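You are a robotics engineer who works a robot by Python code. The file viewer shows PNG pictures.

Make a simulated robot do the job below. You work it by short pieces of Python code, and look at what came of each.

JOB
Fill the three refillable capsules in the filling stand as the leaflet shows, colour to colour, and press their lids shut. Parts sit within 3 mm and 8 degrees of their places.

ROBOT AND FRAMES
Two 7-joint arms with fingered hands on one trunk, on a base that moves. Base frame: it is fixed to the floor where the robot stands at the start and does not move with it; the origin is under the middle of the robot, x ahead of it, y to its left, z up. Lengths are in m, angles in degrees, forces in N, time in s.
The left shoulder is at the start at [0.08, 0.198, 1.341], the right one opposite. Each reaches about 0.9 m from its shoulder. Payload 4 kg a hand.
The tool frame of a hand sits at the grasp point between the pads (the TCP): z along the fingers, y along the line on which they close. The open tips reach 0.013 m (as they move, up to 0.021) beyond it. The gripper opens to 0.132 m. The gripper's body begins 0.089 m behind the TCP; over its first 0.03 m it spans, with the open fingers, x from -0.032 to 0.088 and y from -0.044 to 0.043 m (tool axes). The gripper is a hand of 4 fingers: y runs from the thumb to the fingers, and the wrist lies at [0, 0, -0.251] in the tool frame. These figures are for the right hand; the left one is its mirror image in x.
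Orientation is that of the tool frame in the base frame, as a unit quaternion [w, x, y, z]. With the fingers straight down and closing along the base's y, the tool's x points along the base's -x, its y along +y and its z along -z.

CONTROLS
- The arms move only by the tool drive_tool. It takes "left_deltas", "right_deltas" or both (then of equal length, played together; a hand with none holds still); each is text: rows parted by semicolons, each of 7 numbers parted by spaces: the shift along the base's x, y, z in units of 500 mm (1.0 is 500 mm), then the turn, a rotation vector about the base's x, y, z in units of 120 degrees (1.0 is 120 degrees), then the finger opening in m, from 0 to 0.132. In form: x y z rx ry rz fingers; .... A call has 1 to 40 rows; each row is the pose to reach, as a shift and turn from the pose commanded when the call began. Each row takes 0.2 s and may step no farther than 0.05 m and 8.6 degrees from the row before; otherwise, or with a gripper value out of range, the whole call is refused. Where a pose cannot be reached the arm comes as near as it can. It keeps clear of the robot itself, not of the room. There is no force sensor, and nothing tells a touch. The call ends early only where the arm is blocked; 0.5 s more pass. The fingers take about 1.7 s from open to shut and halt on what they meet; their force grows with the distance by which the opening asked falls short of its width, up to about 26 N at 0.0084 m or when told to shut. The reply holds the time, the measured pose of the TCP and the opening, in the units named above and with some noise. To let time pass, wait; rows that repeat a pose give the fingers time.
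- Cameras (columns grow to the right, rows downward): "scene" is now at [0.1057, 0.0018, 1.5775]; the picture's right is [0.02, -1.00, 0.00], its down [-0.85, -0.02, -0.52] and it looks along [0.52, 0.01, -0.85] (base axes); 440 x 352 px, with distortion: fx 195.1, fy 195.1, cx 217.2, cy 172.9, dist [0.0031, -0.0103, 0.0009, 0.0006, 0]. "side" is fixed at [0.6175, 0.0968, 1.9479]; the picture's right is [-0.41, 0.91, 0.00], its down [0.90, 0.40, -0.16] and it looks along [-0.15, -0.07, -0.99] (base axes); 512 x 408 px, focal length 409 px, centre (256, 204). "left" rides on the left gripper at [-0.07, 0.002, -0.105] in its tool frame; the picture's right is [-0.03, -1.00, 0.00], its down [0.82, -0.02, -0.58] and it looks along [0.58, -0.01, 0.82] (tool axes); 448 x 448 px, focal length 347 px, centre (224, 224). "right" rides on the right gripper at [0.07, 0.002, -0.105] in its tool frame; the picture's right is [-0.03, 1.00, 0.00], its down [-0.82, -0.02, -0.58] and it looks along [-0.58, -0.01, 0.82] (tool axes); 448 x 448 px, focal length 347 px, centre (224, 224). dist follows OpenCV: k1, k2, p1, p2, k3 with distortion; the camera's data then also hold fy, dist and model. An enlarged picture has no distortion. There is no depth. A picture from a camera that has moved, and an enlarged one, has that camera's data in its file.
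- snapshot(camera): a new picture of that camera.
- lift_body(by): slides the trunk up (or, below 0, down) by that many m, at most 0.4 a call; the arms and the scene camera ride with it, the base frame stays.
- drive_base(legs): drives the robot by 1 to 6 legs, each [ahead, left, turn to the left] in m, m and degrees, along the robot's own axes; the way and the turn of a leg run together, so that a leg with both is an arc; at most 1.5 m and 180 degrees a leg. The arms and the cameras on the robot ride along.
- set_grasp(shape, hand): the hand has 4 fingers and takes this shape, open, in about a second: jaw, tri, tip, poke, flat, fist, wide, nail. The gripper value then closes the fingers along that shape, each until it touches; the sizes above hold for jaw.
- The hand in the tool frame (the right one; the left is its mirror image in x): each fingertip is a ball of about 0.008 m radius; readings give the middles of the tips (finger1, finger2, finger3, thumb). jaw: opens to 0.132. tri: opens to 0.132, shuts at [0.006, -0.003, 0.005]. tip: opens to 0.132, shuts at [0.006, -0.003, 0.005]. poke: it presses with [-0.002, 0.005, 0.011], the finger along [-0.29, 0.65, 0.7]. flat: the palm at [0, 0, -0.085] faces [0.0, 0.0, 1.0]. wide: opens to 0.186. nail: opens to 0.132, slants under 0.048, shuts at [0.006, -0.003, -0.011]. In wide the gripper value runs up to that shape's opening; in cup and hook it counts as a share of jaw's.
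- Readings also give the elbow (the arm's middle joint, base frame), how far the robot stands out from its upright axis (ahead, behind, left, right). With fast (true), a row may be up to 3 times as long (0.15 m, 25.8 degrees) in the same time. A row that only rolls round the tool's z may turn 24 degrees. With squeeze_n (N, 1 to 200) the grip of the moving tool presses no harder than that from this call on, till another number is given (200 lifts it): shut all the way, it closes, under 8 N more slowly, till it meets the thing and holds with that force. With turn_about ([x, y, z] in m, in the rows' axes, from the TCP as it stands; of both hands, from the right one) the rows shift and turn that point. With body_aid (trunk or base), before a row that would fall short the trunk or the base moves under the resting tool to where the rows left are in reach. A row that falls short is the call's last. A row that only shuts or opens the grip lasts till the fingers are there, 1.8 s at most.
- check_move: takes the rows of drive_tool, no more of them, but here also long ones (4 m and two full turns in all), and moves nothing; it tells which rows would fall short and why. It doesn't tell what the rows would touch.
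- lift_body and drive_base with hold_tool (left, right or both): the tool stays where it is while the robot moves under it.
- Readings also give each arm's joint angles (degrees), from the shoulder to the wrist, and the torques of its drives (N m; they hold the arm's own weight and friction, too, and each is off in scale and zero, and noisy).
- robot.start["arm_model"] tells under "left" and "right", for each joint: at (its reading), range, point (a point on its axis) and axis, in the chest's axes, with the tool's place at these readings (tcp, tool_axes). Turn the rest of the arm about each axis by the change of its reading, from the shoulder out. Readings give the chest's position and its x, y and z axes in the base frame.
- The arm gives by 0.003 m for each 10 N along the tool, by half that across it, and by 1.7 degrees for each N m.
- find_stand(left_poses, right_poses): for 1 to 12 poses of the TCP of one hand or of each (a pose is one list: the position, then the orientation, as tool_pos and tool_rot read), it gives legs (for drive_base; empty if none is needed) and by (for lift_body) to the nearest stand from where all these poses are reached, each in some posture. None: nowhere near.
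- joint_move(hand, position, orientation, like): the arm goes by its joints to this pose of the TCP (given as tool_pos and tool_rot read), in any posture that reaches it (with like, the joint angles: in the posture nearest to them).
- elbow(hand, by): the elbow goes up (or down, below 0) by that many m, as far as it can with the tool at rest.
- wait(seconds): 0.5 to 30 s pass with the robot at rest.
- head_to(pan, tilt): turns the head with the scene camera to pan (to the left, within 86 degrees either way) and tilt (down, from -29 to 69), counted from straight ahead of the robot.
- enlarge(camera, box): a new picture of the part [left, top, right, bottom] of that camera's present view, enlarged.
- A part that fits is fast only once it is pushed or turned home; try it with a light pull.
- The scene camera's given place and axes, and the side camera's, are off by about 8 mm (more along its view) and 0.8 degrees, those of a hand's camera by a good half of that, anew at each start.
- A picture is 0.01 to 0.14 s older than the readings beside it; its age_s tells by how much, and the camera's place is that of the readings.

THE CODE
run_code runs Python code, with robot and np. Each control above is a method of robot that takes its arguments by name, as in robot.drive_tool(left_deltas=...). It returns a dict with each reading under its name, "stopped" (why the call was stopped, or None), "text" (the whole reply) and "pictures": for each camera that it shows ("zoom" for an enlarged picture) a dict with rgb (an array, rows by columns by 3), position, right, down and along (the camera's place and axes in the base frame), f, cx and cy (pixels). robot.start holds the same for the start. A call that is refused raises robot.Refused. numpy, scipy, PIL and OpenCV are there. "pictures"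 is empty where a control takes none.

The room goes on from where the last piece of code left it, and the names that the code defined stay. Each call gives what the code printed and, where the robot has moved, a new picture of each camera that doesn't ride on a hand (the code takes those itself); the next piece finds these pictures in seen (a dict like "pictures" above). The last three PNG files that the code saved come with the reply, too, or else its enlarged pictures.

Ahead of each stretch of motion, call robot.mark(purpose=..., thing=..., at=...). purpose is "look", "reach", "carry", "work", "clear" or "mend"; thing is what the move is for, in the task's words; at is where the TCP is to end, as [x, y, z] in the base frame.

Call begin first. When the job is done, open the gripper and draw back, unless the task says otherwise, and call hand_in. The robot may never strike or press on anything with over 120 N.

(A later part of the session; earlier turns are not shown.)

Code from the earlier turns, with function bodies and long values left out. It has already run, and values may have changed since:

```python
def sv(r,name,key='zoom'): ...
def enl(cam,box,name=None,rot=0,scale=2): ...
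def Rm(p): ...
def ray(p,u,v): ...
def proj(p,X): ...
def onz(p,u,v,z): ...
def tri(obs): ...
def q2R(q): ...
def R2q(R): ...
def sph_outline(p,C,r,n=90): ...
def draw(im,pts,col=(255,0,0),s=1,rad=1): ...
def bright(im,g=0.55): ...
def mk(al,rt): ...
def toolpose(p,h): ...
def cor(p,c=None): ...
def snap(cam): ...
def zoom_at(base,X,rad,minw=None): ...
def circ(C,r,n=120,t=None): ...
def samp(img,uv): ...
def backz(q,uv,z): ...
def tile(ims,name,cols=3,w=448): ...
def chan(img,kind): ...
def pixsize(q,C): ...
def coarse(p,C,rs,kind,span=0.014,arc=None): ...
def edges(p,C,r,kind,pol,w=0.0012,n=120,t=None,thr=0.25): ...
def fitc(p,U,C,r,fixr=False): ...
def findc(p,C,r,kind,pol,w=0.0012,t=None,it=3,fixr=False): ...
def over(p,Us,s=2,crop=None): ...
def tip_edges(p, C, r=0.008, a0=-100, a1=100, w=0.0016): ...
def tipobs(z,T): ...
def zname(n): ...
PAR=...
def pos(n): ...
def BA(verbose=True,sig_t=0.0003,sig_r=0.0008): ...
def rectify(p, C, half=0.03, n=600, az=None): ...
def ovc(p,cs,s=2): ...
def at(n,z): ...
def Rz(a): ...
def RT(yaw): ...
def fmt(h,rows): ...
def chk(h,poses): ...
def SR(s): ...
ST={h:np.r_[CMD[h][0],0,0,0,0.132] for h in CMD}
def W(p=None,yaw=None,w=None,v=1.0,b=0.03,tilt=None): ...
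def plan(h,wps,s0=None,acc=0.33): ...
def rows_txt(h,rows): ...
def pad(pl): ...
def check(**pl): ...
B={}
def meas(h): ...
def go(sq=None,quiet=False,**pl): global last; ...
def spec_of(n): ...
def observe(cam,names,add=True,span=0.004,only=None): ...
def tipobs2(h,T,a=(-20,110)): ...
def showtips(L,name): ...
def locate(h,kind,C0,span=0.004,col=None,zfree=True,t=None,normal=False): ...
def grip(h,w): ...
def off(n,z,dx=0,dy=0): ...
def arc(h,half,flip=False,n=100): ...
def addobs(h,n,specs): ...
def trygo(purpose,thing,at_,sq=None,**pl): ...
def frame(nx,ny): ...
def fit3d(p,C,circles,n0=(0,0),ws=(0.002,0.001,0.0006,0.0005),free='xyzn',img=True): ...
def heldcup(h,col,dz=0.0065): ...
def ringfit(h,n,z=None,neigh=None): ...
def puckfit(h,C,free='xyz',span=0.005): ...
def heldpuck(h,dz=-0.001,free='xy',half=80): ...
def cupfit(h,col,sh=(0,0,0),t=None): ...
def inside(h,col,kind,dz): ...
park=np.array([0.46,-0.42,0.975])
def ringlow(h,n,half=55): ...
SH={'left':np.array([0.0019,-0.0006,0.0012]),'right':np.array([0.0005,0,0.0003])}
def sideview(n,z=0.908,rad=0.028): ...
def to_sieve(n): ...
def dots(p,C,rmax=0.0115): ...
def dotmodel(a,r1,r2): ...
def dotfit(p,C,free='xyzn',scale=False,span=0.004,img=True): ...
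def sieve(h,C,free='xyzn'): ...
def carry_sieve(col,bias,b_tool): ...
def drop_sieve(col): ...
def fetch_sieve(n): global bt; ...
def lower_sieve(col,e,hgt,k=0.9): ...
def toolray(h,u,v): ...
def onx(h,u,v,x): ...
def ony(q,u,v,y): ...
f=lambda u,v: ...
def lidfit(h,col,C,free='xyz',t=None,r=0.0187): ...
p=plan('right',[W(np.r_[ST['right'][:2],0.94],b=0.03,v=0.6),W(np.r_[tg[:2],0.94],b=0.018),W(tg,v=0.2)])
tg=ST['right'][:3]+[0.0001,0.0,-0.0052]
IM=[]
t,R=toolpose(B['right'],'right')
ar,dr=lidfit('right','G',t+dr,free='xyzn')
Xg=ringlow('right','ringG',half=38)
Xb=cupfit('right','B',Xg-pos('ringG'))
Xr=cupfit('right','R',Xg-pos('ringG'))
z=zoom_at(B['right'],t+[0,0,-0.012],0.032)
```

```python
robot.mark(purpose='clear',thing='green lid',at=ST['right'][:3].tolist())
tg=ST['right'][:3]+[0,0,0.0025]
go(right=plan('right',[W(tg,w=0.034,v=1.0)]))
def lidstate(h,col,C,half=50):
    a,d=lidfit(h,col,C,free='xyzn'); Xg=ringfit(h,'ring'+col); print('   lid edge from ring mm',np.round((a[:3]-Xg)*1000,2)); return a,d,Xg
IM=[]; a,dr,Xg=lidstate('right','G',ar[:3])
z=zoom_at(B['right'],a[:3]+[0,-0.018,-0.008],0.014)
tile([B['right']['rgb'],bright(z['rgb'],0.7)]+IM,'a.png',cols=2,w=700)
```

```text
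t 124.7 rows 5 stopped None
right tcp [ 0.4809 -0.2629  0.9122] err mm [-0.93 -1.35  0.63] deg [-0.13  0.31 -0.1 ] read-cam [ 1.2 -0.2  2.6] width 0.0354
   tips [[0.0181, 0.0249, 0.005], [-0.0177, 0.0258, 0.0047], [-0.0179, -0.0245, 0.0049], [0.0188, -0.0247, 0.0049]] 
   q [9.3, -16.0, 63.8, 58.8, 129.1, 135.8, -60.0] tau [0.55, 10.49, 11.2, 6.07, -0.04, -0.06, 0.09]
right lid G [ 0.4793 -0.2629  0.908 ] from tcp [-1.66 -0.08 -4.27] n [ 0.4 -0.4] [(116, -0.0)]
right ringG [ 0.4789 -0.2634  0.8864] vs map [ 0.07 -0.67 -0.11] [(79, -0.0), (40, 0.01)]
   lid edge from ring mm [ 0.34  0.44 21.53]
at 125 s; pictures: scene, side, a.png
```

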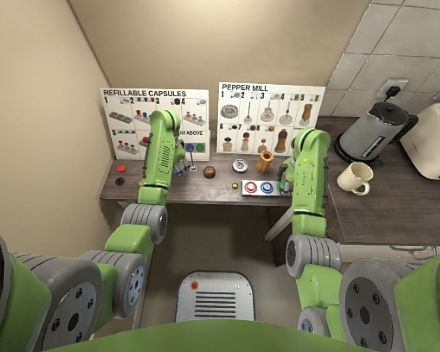

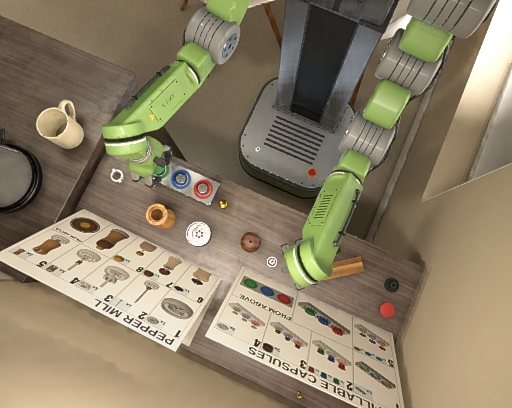

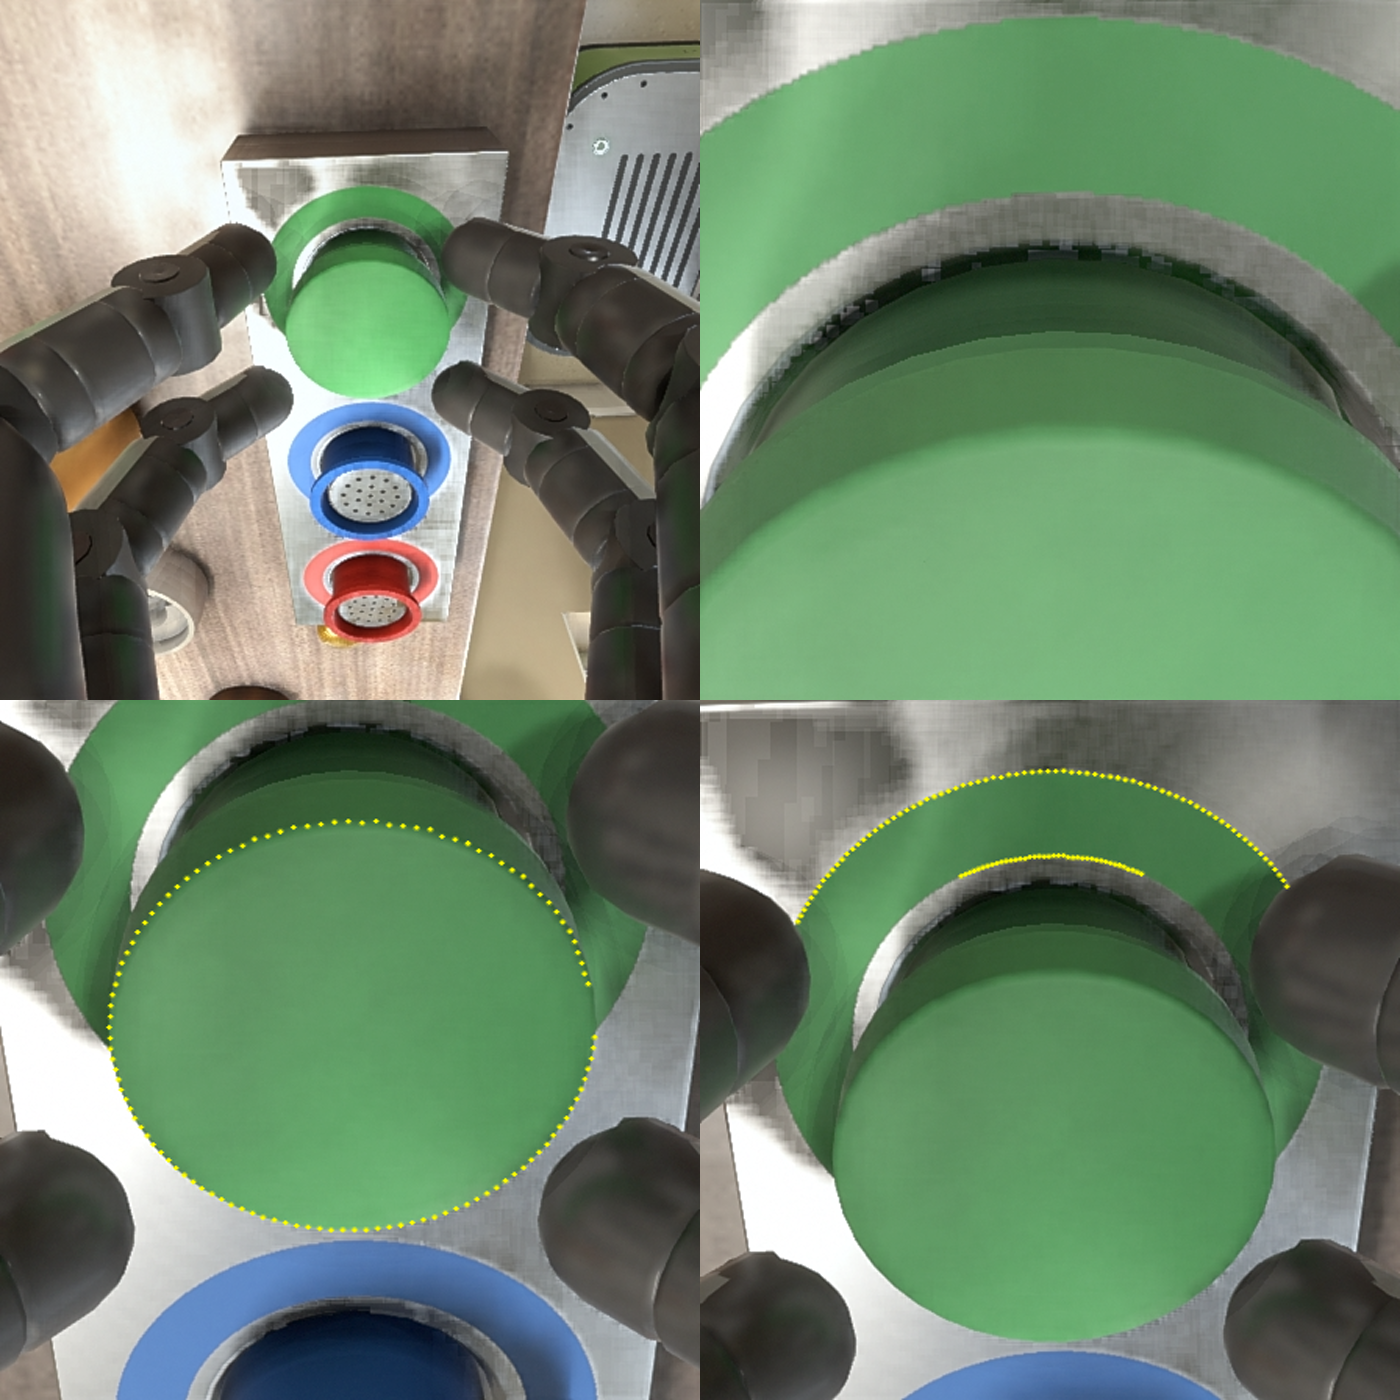

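```python
def press_to(h,dlid,extra,yaw=None):
    """dlid: lid edge centre from the TCP now; presses with the camera-side pair of tips"""
    s=ST[h]; c=s[:3]+dlid; R=RT(s[3]); sx=0.018 if h=='right' else -0.018
    xy=(c-R@np.array([sx,0,0]))[:2]; zt_=c[2]+0.0005+0.0135
    return xy,zt_,plan(h,[W(np.r_[s[:2],zt_+0.005],b=0.004,v=0.4),W(np.r_[xy,zt_+0.007],w=0.0,b=0.002,v=0.5),W(np.r_[xy,zt_+0.002],v=0.08,b=0),W(np.r_[xy,zt_-extra],v=0.08)])
xy,zt_,p=press_to('right',dr,0.006); print(p[:,[0,1,2,6]])
trygo('work','green lid',np.r_[xy,zt_-0.006],sq=200,right=p)
t,R=toolpose(B['right'],'right'); z=zoom_at(B['right'],a[:3],0.032)
tile([B['right']['rgb'],bright(z['rgb'],0.7)],'a.png',cols=2,w=700)
```

```text
[[ 0.4818 -0.2615  0.9192  0.034 ]
 [ 0.4814 -0.2564  0.9269  0.0243]
 [ 0.4807 -0.249   0.9277  0.0103]
 [ 0.4802 -0.2439  0.9276  0.0007]
 [ 0.4802 -0.2436  0.9242  0.    ]
 [ 0.4802 -0.2436  0.9212  0.    ]
 [ 0.4802 -0.2436  0.9183  0.    ]
 [ 0.4802 -0.2436  0.9153  0.    ]]
t 126.8 rows 8 stopped None
right tcp [ 0.4813 -0.2438  0.9215] err mm [ 1.13 -0.24  6.17] deg [-0.5  -0.08 -0.18] read-cam [-0.2 -0.2  1.9] width 0.0001
   tips [[0.0181, 0.0049, 0.0037], [-0.0183, 0.0048, 0.0037], [-0.0182, -0.0047, 0.0048], [0.0181, -0.0045, 0.0043]] 
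   q [6.6, -17.1, 65.1, 59.8, 127.5, 137.6, -58.7] tau [0.32, 5.42, 6.91, 3.08, 0.05, 0.17, 0.14]
at 127 s; pictures: scene, side, a.png
```

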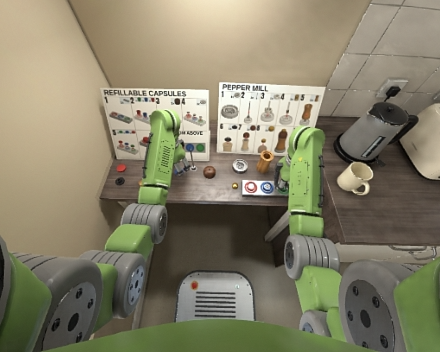

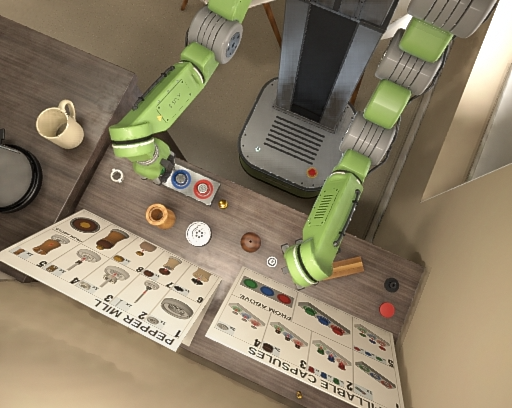

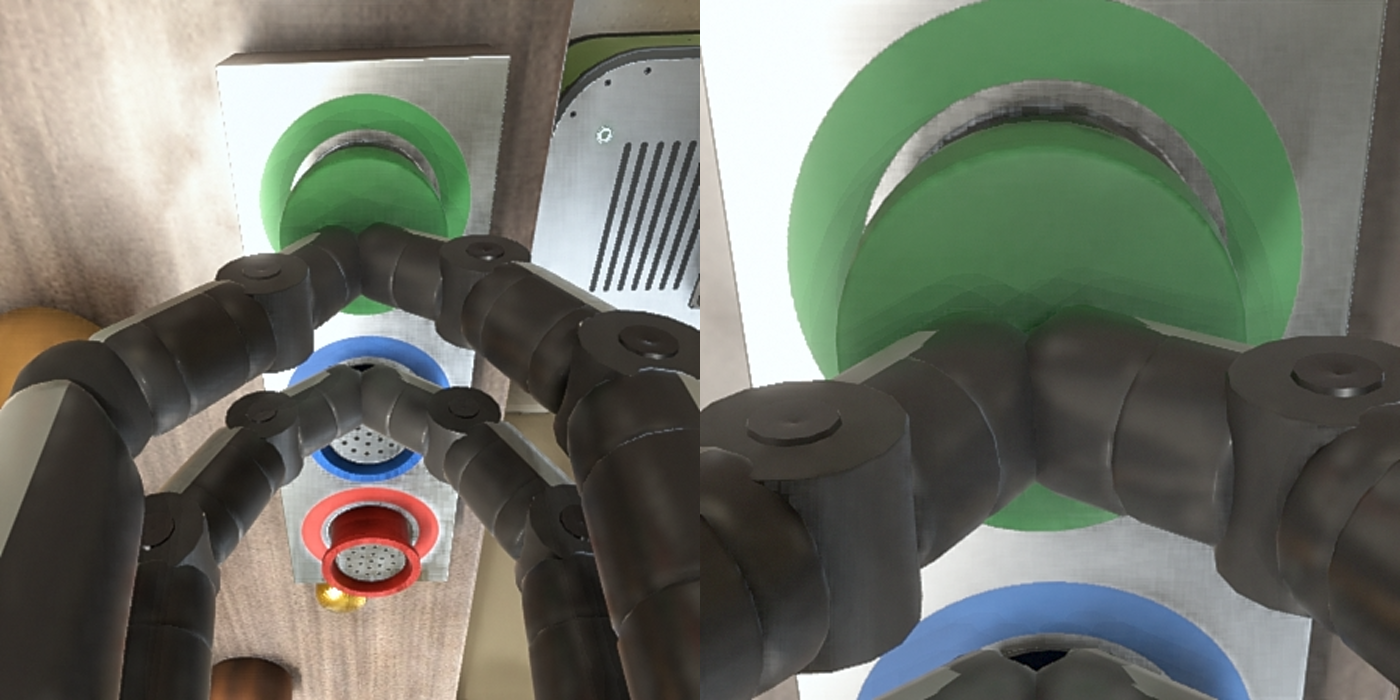

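```python
def lid_under(h,col,C):
    p=zoom_at(B[h],C,0.027); a,info=fit3d(p,C,[(0.0187,0,col,1,np.r_[arc(h,85,n=80),arc(h,18,True,n=20)])],free='xyz',ws=(0.002,0.001,0.0006,0.0004))
    C0=pos('ring'+col); p=zoom_at(B[h],C0,0.034); g,i2=fit3d(p,C0+SH[h],[(PAR['ringO'],0,col,1,arc(h,100)),(PAR['ringI'],0,col,-1,arc(h,50))],ws=(0.003,0.002,0.001,0.0005),free='xyz')
    print('lid edge from ring',np.round((a[:3]-g[:3])*1000,2),info,i2,'ring vs map',np.round((g[:3]-C0)*1000,2))
IM=[]; lid_under('right','G',a[:3])
tg=ST['right'][:3]+[0,0,-0.009]
trygo('work','green lid',tg,right=plan('right',[W(tg,v=0.07)]))
lid_under('right','G',a[:3])
tile(IM,'a.png',cols=2,w=600)
```

```text
lid edge from ring [ 0.8  -2.94 26.62] [(42, -0.02)] [(100, 0.0), (100, 0.0)] ring vs map [0.62 0.04 0.13]
t 128.1 rows 4 stopped None
right tcp [ 0.483  -0.2441  0.92  ] err mm [ 2.79 -0.55 13.71] deg [-0.99 -0.71 -0.26] read-cam [-2.1 -0.9  2.4] width 0.0001
   tips [[0.0181, 0.0049, 0.0037], [-0.0183, 0.0042, 0.0048], [-0.0182, -0.0047, 0.0048], [0.0187, -0.005, 0.0042]] 
   q [6.4, -16.5, 64.1, 60.2, 127.9, 136.4, -57.8] tau [0.94, 0.45, 0.43, -1.48, 0.19, -0.15, 0.12]
lid edge from ring [ 1.12 -0.09 21.45] [(76, 0.0)] [(100, -0.0), (100, -0.0)] ring vs map [ 1.46 -0.08 -0.54]
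at 128 s; pictures: scene, side, a.png
```

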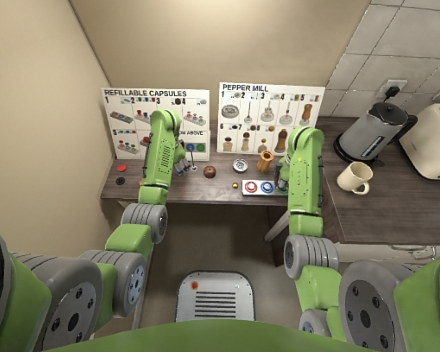

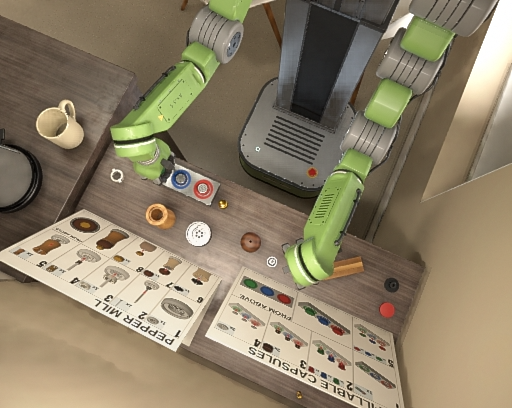

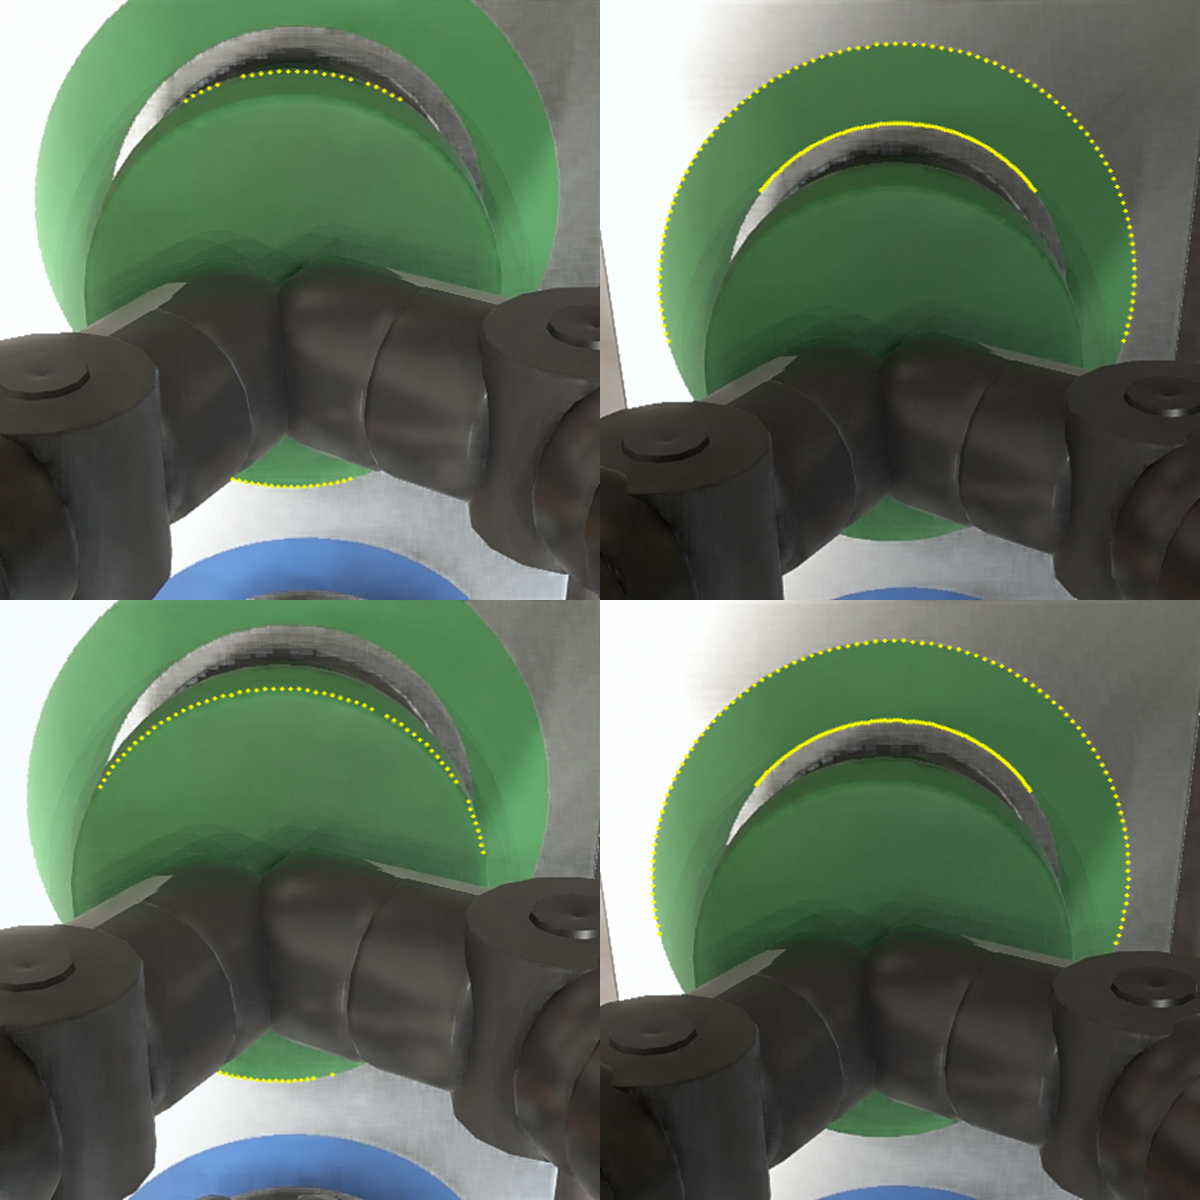

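```python
gr=np.array([0.4808,-0.2618,0.9123])
s=ST['right']
p=plan('right',[W(np.r_[s[:2],0.928],v=0.3,b=0.003),W(np.r_[gr[:2],0.928],w=0.034,v=1.0,b=0.002),W(gr,v=0.2)])
trygo('reach','green lid',gr,right=p)
IM=[]; a,dr,Xg=lidstate('right','G',a[:3]+[0.0008,0,0])
z1=zoom_at(B['right'],a[:3]+[0,-0.018,-0.008],0.014)
B['side']=snap('side'); observe('side',['ringR'],add=False)
tile([B['right']['rgb'],bright(z1['rgb'],0.7)]+IM,'a.png',cols=2,w=700)
```

```text
t 130.1 rows 8 stopped None
right tcp [ 0.4791 -0.2645  0.9127] err mm [-1.69 -2.72  0.45] deg [-0.12  0.27 -0.29] read-cam [-0.4 -0.7  1.5] width 0.0335
   tips [[0.0185, 0.0247, 0.0049], [-0.0176, 0.0248, 0.0048], [-0.0181, -0.0262, 0.0049], [0.0182, -0.024, 0.0055]] 
   q [9.6, -16.3, 63.8, 59.3, 128.8, 136.2, -60.6] tau [0.7, 9.93, 11.19, 6.69, 0.03, -0.12, 0.17]
right lid G [ 0.4793 -0.2628  0.9081] from tcp [ 0.19  1.77 -4.61] n [ 0.4 -0.3] [(114, -0.0)]
right ringG [ 0.4793 -0.2634  0.8867] vs map [ 0.46 -0.7   0.13] [(76, -0.0), (40, -0.0)]
   lid edge from ring mm [-0.    0.65 21.47]
side ringR ringO [ 0.479  -0.1311  0.8865] d mm [-0.01  0.03] r 26.83 / 26.85 120
side ringR ringI [ 0.4791 -0.131   0.8865] d mm [0.16 0.18] r 19.1 / 19.28 88
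at 130 s; pictures: scene, side, a.png
```

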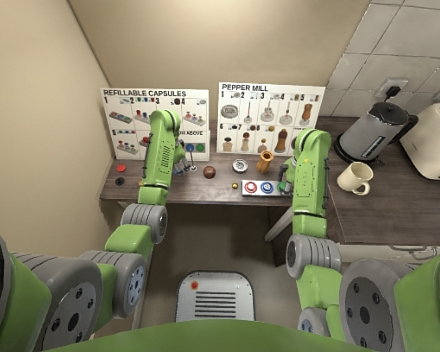

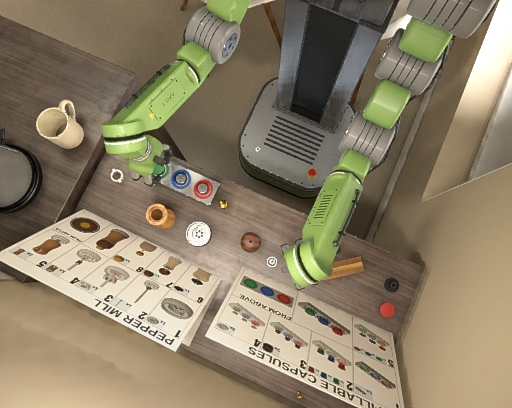

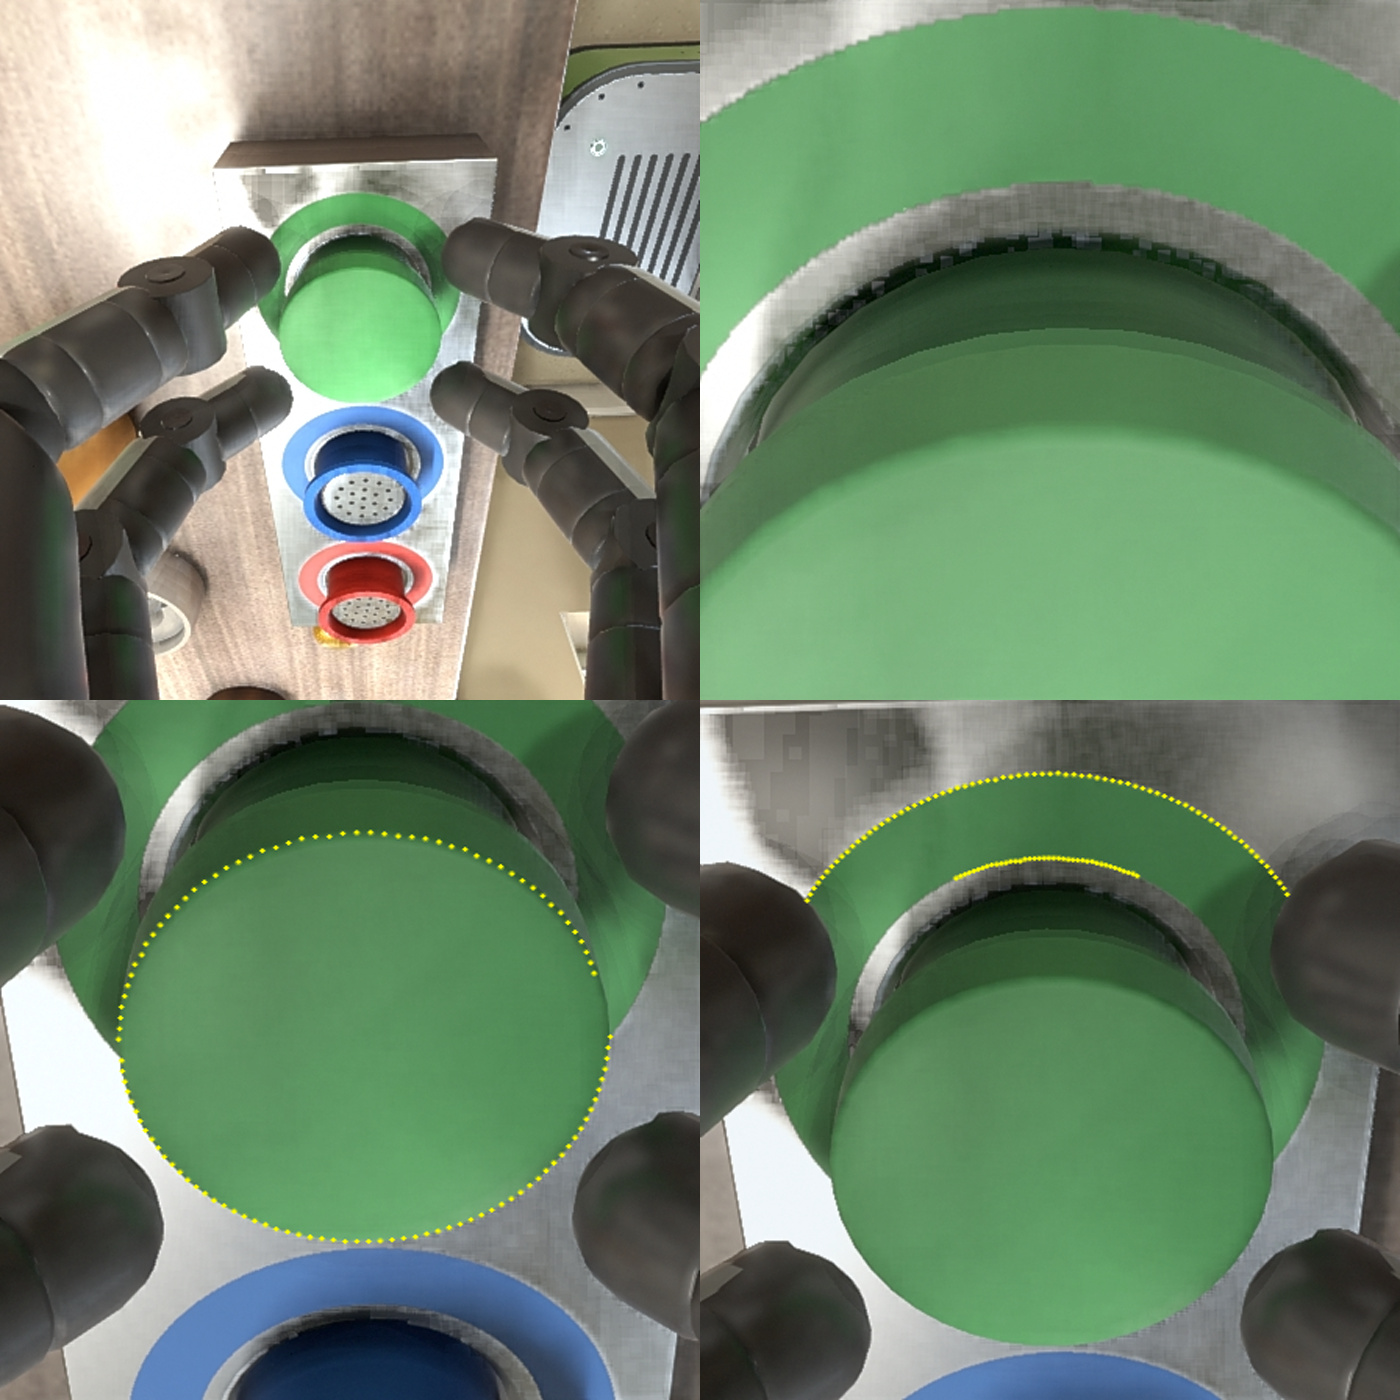

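```python
robot.mark(purpose='work',thing='green lid',at=(ST['right'][:3]+[0,0.0013,0.005]).tolist())
s1=ST['right'].copy(); s1[1]+=0.0013; s1[2]+=0.0006
s2=s1.copy(); s2[6]=0
go(sq=3,right=np.array([s1,s2]))
tg=ST['right'][:3]+[0,0,0.0055]
go(right=plan('right',[W(tg,v=0.06)]))
IM=[]; t,R=toolpose(B['right'],'right'); a,dr=lidfit('right','G',t+[0,0,-0.0047],free='xyzn'); Xg=ringlow('right','ringG',half=38); print((a[:3]-Xg)*1000)
z2=zoom_at(B['right'],a[:3]+[0,-0.018,-0.008],0.014)
tile([bright(z1['rgb'],0.7),bright(z2['rgb'],0.7)]+IM,'a.png',cols=2,w=700)
```

```text
t 131.4 rows 2 stopped None
right tcp [ 0.48   -0.2622  0.9126] err mm [-0.8  -1.72 -0.25] deg [-0.12  0.32 -0.11] read-cam [ 0.2 -1.   2.3] width 0.0176
   tips [[0.0183, 0.0172, 0.0059], [-0.0187, 0.0183, 0.0052], [-0.0172, -0.0162, 0.0041], [0.0184, -0.0162, 0.005]] 
   q [9.3, -16.5, 63.9, 59.4, 128.7, 136.3, -60.4] tau [0.66, 10.37, 11.17, 6.27, -0.02, 0.03, 0.12]
t 132.3 rows 3 stopped None
right tcp [ 0.4808 -0.2618  0.9192] err mm [ 0.02 -1.28  0.78] deg [-0.09  0.32 -0.21] read-cam [-0.3 -0.5  1.2] width 0.0172
   tips [[0.0183, 0.0172, 0.0059], [-0.0187, 0.0183, 0.0052], [-0.0172, -0.0162, 0.0041], [0.0184, -0.0162, 0.005]] 
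   q [9.3, -16.4, 64.8, 59.0, 127.9, 137.4, -61.1] tau [1.07, 10.87, 11.55, 6.01, -0.11, 0.01, 0.09]
right lid G [ 0.48   -0.2614  0.914 ] from tcp [-0.83  0.38 -5.15] n [-0.3 -0.3] [(80, -0.01)]
right ringG [ 0.4796 -0.2624  0.8862] vs map [ 0.77  0.35 -0.32] [(100, 0.0)]
[ 0.3937  0.9574 27.8121]
at 132 s; pictures: scene, side, a.png
```

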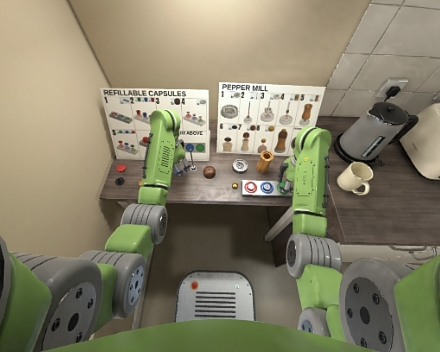

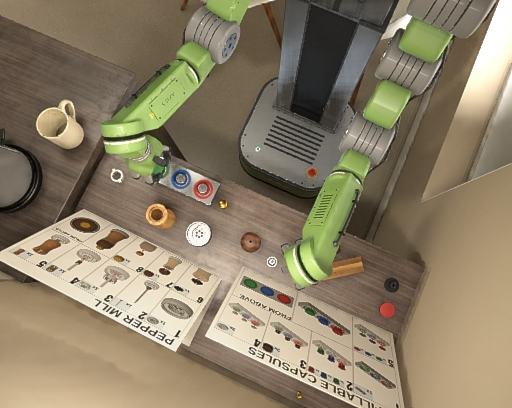

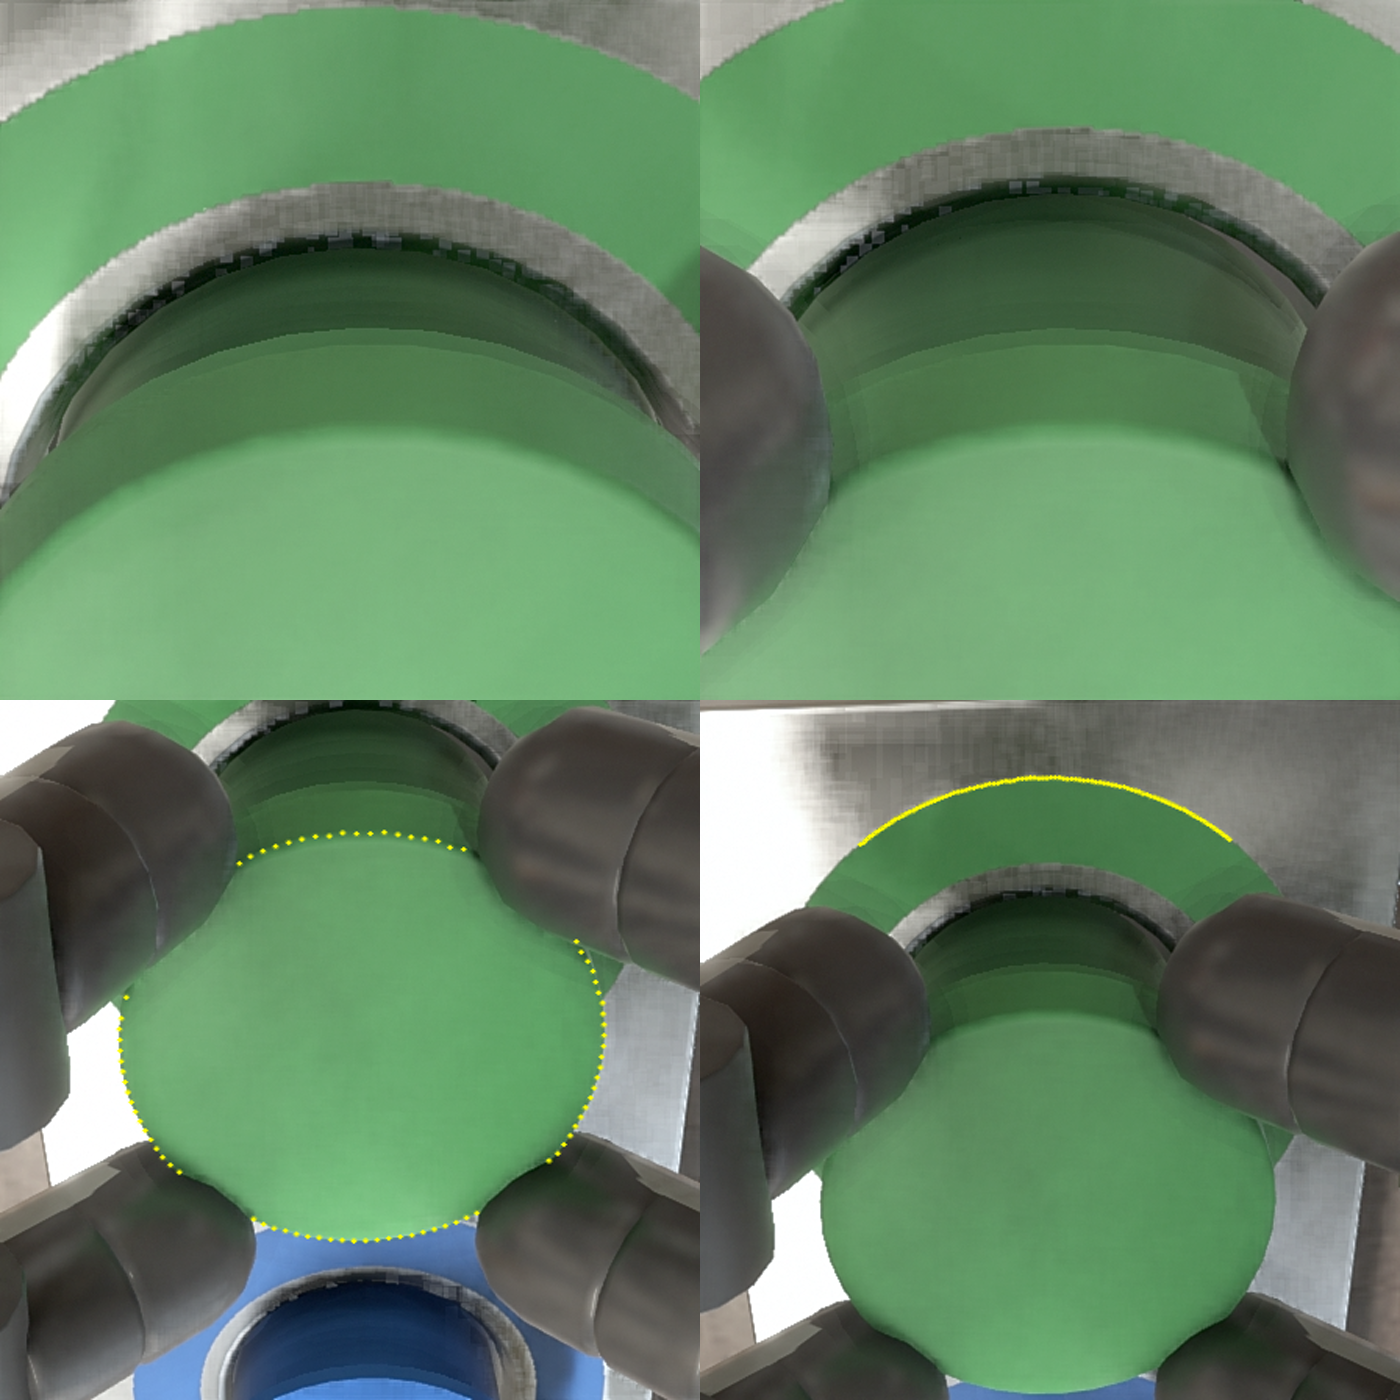

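```python
tg=ST['right'][:3]+[-0.0002,-0.0005,-0.0068]
trygo('work','green lid',tg,right=plan('right',[W(tg,v=0.07)]))
s1=ST['right'].copy(); s1[6]=0.034
p=np.vstack([s1[None],plan('right',[W(np.r_[s1[:2],0.945],b=0.02,v=0.5),W(park)],s0=s1)])
trygo('clear','green lid',park,right=p)
IM=[]; B['left']=snap('left'); al,dl=lidfit('left','B',pos('lidB')+[0.001,0.001,0])
tg=ST['left'][:3]+dl+[0.0002,0,0.0030]; print(tg)
trygo('reach','blue lid',tg,left=plan('left',[W(tg+[0,0,0.005],v=0.3,b=0.002),W(tg,v=0.1)]))
al,dl=lidfit('left','B',al[:3])
tile([sideview('ringG',0.9),B['left']['rgb']]+IM,'a.png',cols=2,w=700)
```

```text
t 133.4 rows 3 stopped None
right tcp [ 0.4797 -0.2626  0.9117] err mm [-0.92 -1.62  0.05] deg [-0.12  0.19 -0.23] read-cam [-0.7 -1.2  2.9] width 0.0172
   tips [[0.0183, 0.0172, 0.0059], [-0.0187, 0.0183, 0.0052], [-0.0172, -0.0162, 0.0041], [0.0184, -0.0162, 0.005]] 
   q [9.3, -16.3, 63.7, 59.4, 128.8, 136.2, -60.4] tau [0.88, 10.4, 10.47, 5.55, 0.04, -0.1, 0.2]
t 137.0 rows 9 stopped None
right tcp [ 0.4564 -0.4186  0.9763] err mm [-3.65  1.35  1.26] deg [-0.03  0.18 -0.1 ] read-cam [ 0.7 -2.9  1.8] width 0.0333
   tips [[0.0185, 0.0243, 0.0057], [-0.0181, 0.025, 0.0049], [-0.0182, -0.0251, 0.0044], [0.0181, -0.0253, 0.0054]] 
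   q [30.6, -10.1, 74.9, 45.8, 123.3, 143.5, -87.1] tau [0.46, 11.78, 12.15, 6.28, -0.11, -0.05, 0.14]
left lid B [0.5557 0.1786 0.8767] from tcp [ -3.38   4.19 -26.63] n [-0.  0.] [(51, -0.17)]
[0.5558 0.1796 0.8784]
t 138.9 rows 4 stopped None
left tcp [0.5562 0.1788 0.8794] err mm [ 0.38 -0.82  0.98] deg [ 0.34  0.18 -0.12] read-cam [-1.8  1.8  0.1] width 0.0339
   tips [[-0.0183, 0.0254, 0.0057], [0.0181, 0.0252, 0.0048], [0.0179, -0.0248, 0.0049], [-0.0183, -0.0248, 0.0046]] 
   q [-2.1, 12.7, 25.3, 67.2, 130.8, 133.1, -2.0] tau [0.43, 12.82, 11.11, 5.82, 0.11, 0.02, 0.02]
left lid B [0.5554 0.18   0.8767] from tcp [-0.81  1.25 -2.66] n [-0.  0.] [(40, -0.08)]
at 139 s; pictures: scene, side, a.png
```

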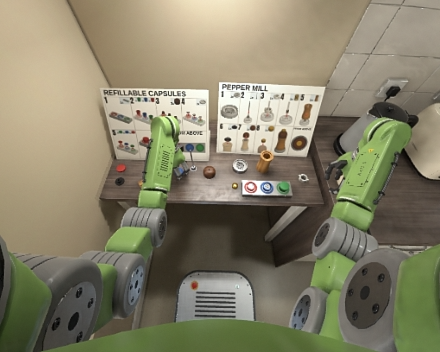

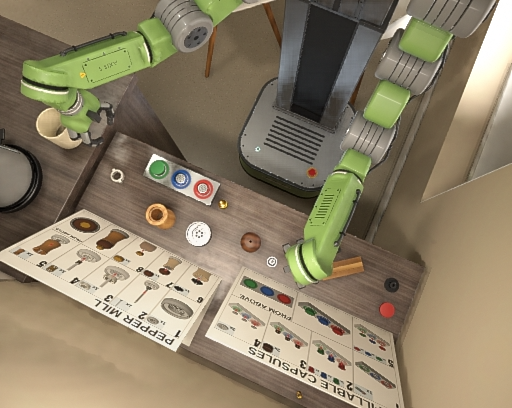

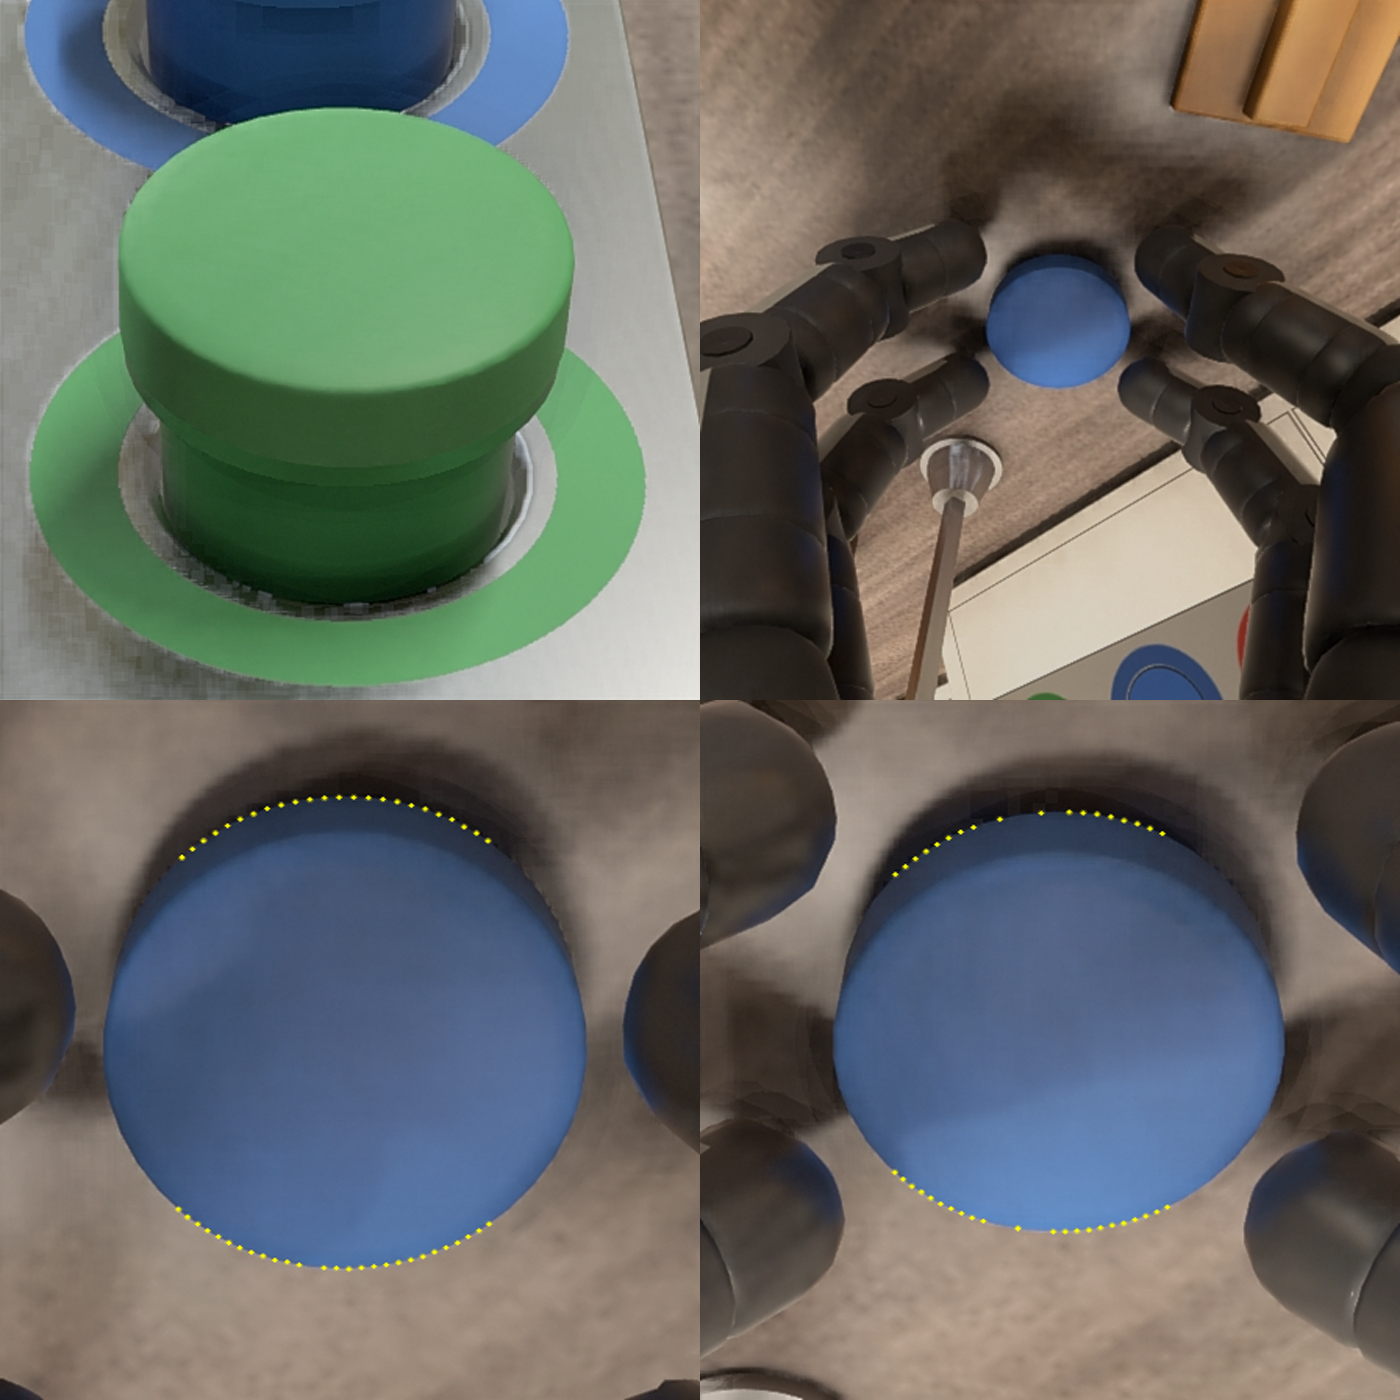

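```python
LDZ=-0.0066
def lidfit2(h,col,C,free='xyz',near=70,far=92,r=0.0187):
    p=zoom_at(B[h],C,0.027)
    a,info=fit3d(p,C,[(r,0,col,1,arc(h,far,True)),(r,LDZ,col,1,arc(h,near,n=60))],free=free,ws=(0.0018,0.0012,0.0008,0.0005)); tt,R=toolpose(p,h)
    print(h,'lid',col,a[:3],'from tcp',np.round((a[:3]-tt)*1000,2),'n',np.round(np.degrees(a[3:]),1),info); return a,a[:3]-tt
IM=[]; al,dl=lidfit2('left','B',np.array([0.5597,0.1757,0.8685]))
p=zoom_at(B['left'],al[:3],0.027); a_,i_=fit3d(p,al[:3],[(0.0187,0,'b',1,arc('left',70)),(0.0187,0,'B',1,arc('left',92,True))],free='xyz',ws=(0.0008,0.0006,0.0005)); print(a_,i_)
tile(IM,'a.png',cols=2,w=700)
```

```text
left lid B [0.56   0.1754 0.8687] from tcp [  3.84  -3.34 -10.67] n [-0.  0.] [(100, -0.0), (60, -0.01)]
[ 0.5607  0.1748  0.8677 -0.     -0.    ] [(84, -0.02), (100, 0.0)]
at 139 s; pictures: a.png
```

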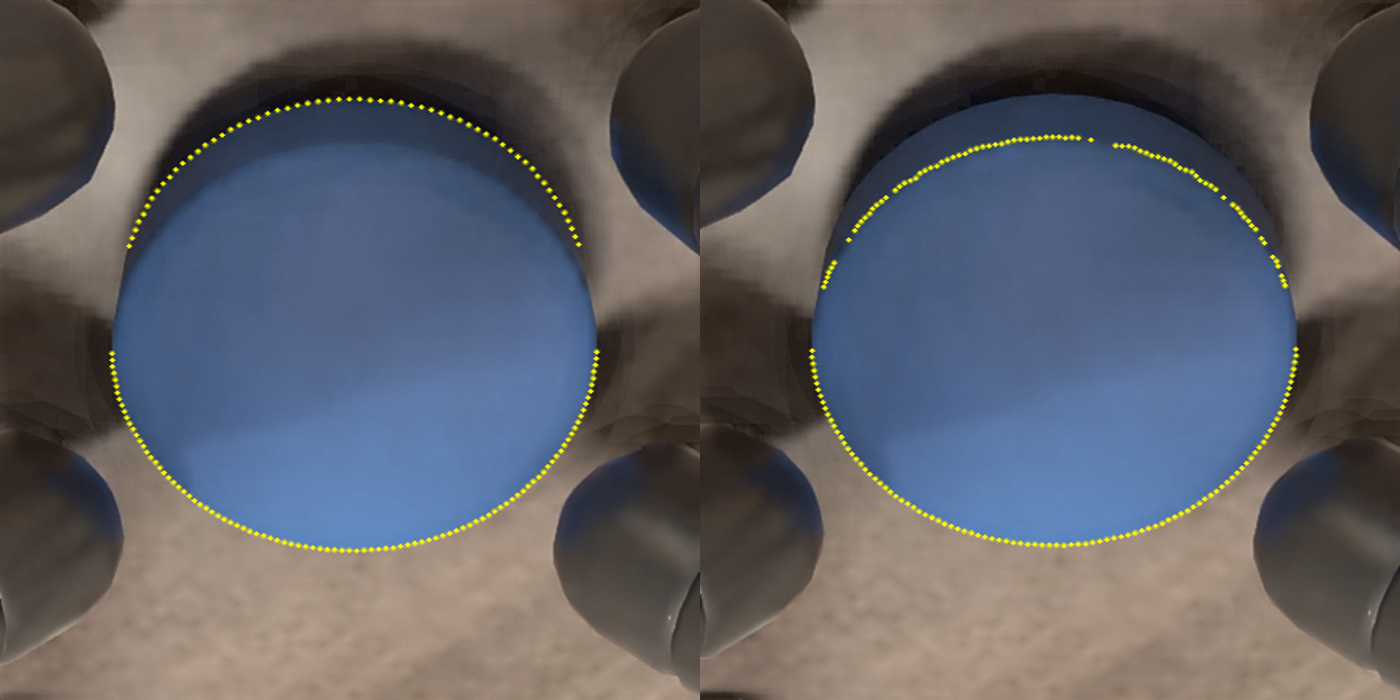

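```python
tg=ST['left'][:3]+dl+[0.0001,0,0.0032]; print(tg)
trygo('mend','blue lid',tg,left=plan('left',[W(tg+[0,0,0.005],v=0.15,b=0.002),W(tg,v=0.1)]))
IM=[]; al,dl=lidfit2('left','B',al[:3])
if np.hypot(*dl[:2])<0.002 and dl[2]>-0.0062:
    robot.mark(purpose='reach',thing='blue lid',at=tg.tolist())
    go(sq=6,left=grip('left',0)); al,dl=lidfit2('left','B',al[:3],near=18,free='xyzn')
tile([B['left']['rgb']]+IM,'a.png',cols=3,w=600)
```

```text
[0.5598 0.1762 0.8709]
t 139.9 rows 3 stopped None
left tcp [0.5598 0.1758 0.8742] err mm [ 0.02 -0.47  3.33] deg [ 0.15  0.16 -0.06] read-cam [-1.4  0.9 -1.1] width 0.0342
   tips [[-0.0177, 0.0241, 0.0048], [0.0181, 0.0252, 0.0048], [0.0178, -0.0238, 0.0047], [-0.0183, -0.0248, 0.0046]] 
   q [-2.5, 14.2, 23.6, 66.1, 132.4, 130.8, -0.2] tau [0.39, 11.48, 9.59, 4.81, 0.07, -0.07, 0.01]
left lid B [0.5599 0.1758 0.8695] from tcp [ 0.12  0.02 -4.75] n [-0.  0.] [(99, -0.0), (60, -0.0)]
t 140.6 rows 1 stopped None
left tcp [0.5618 0.1777 0.8738] err mm [2.   1.5  2.94] deg [ 0.37  0.06 -0.08] read-cam [-2.9 -0.5  0.2] width 0.0221
   tips [[-0.0179, 0.0198, 0.0044], [0.0183, 0.0196, 0.0057], [0.0175, -0.0199, 0.0056], [-0.0181, -0.0179, 0.005]] 
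   q [-2.5, 14.2, 23.6, 66.1, 132.3, 130.7, -0.2] tau [-0.55, 10.5, 9.17, 4.9, 0.1, 0.14, 0.03]
left lid B [0.5612 0.1767 0.8689] from tcp [-0.6  -1.07 -4.96] n [-0.5  0.2] [(100, 0.0), (60, 0.0)]
at 141 s; pictures: scene, side, a.png
```

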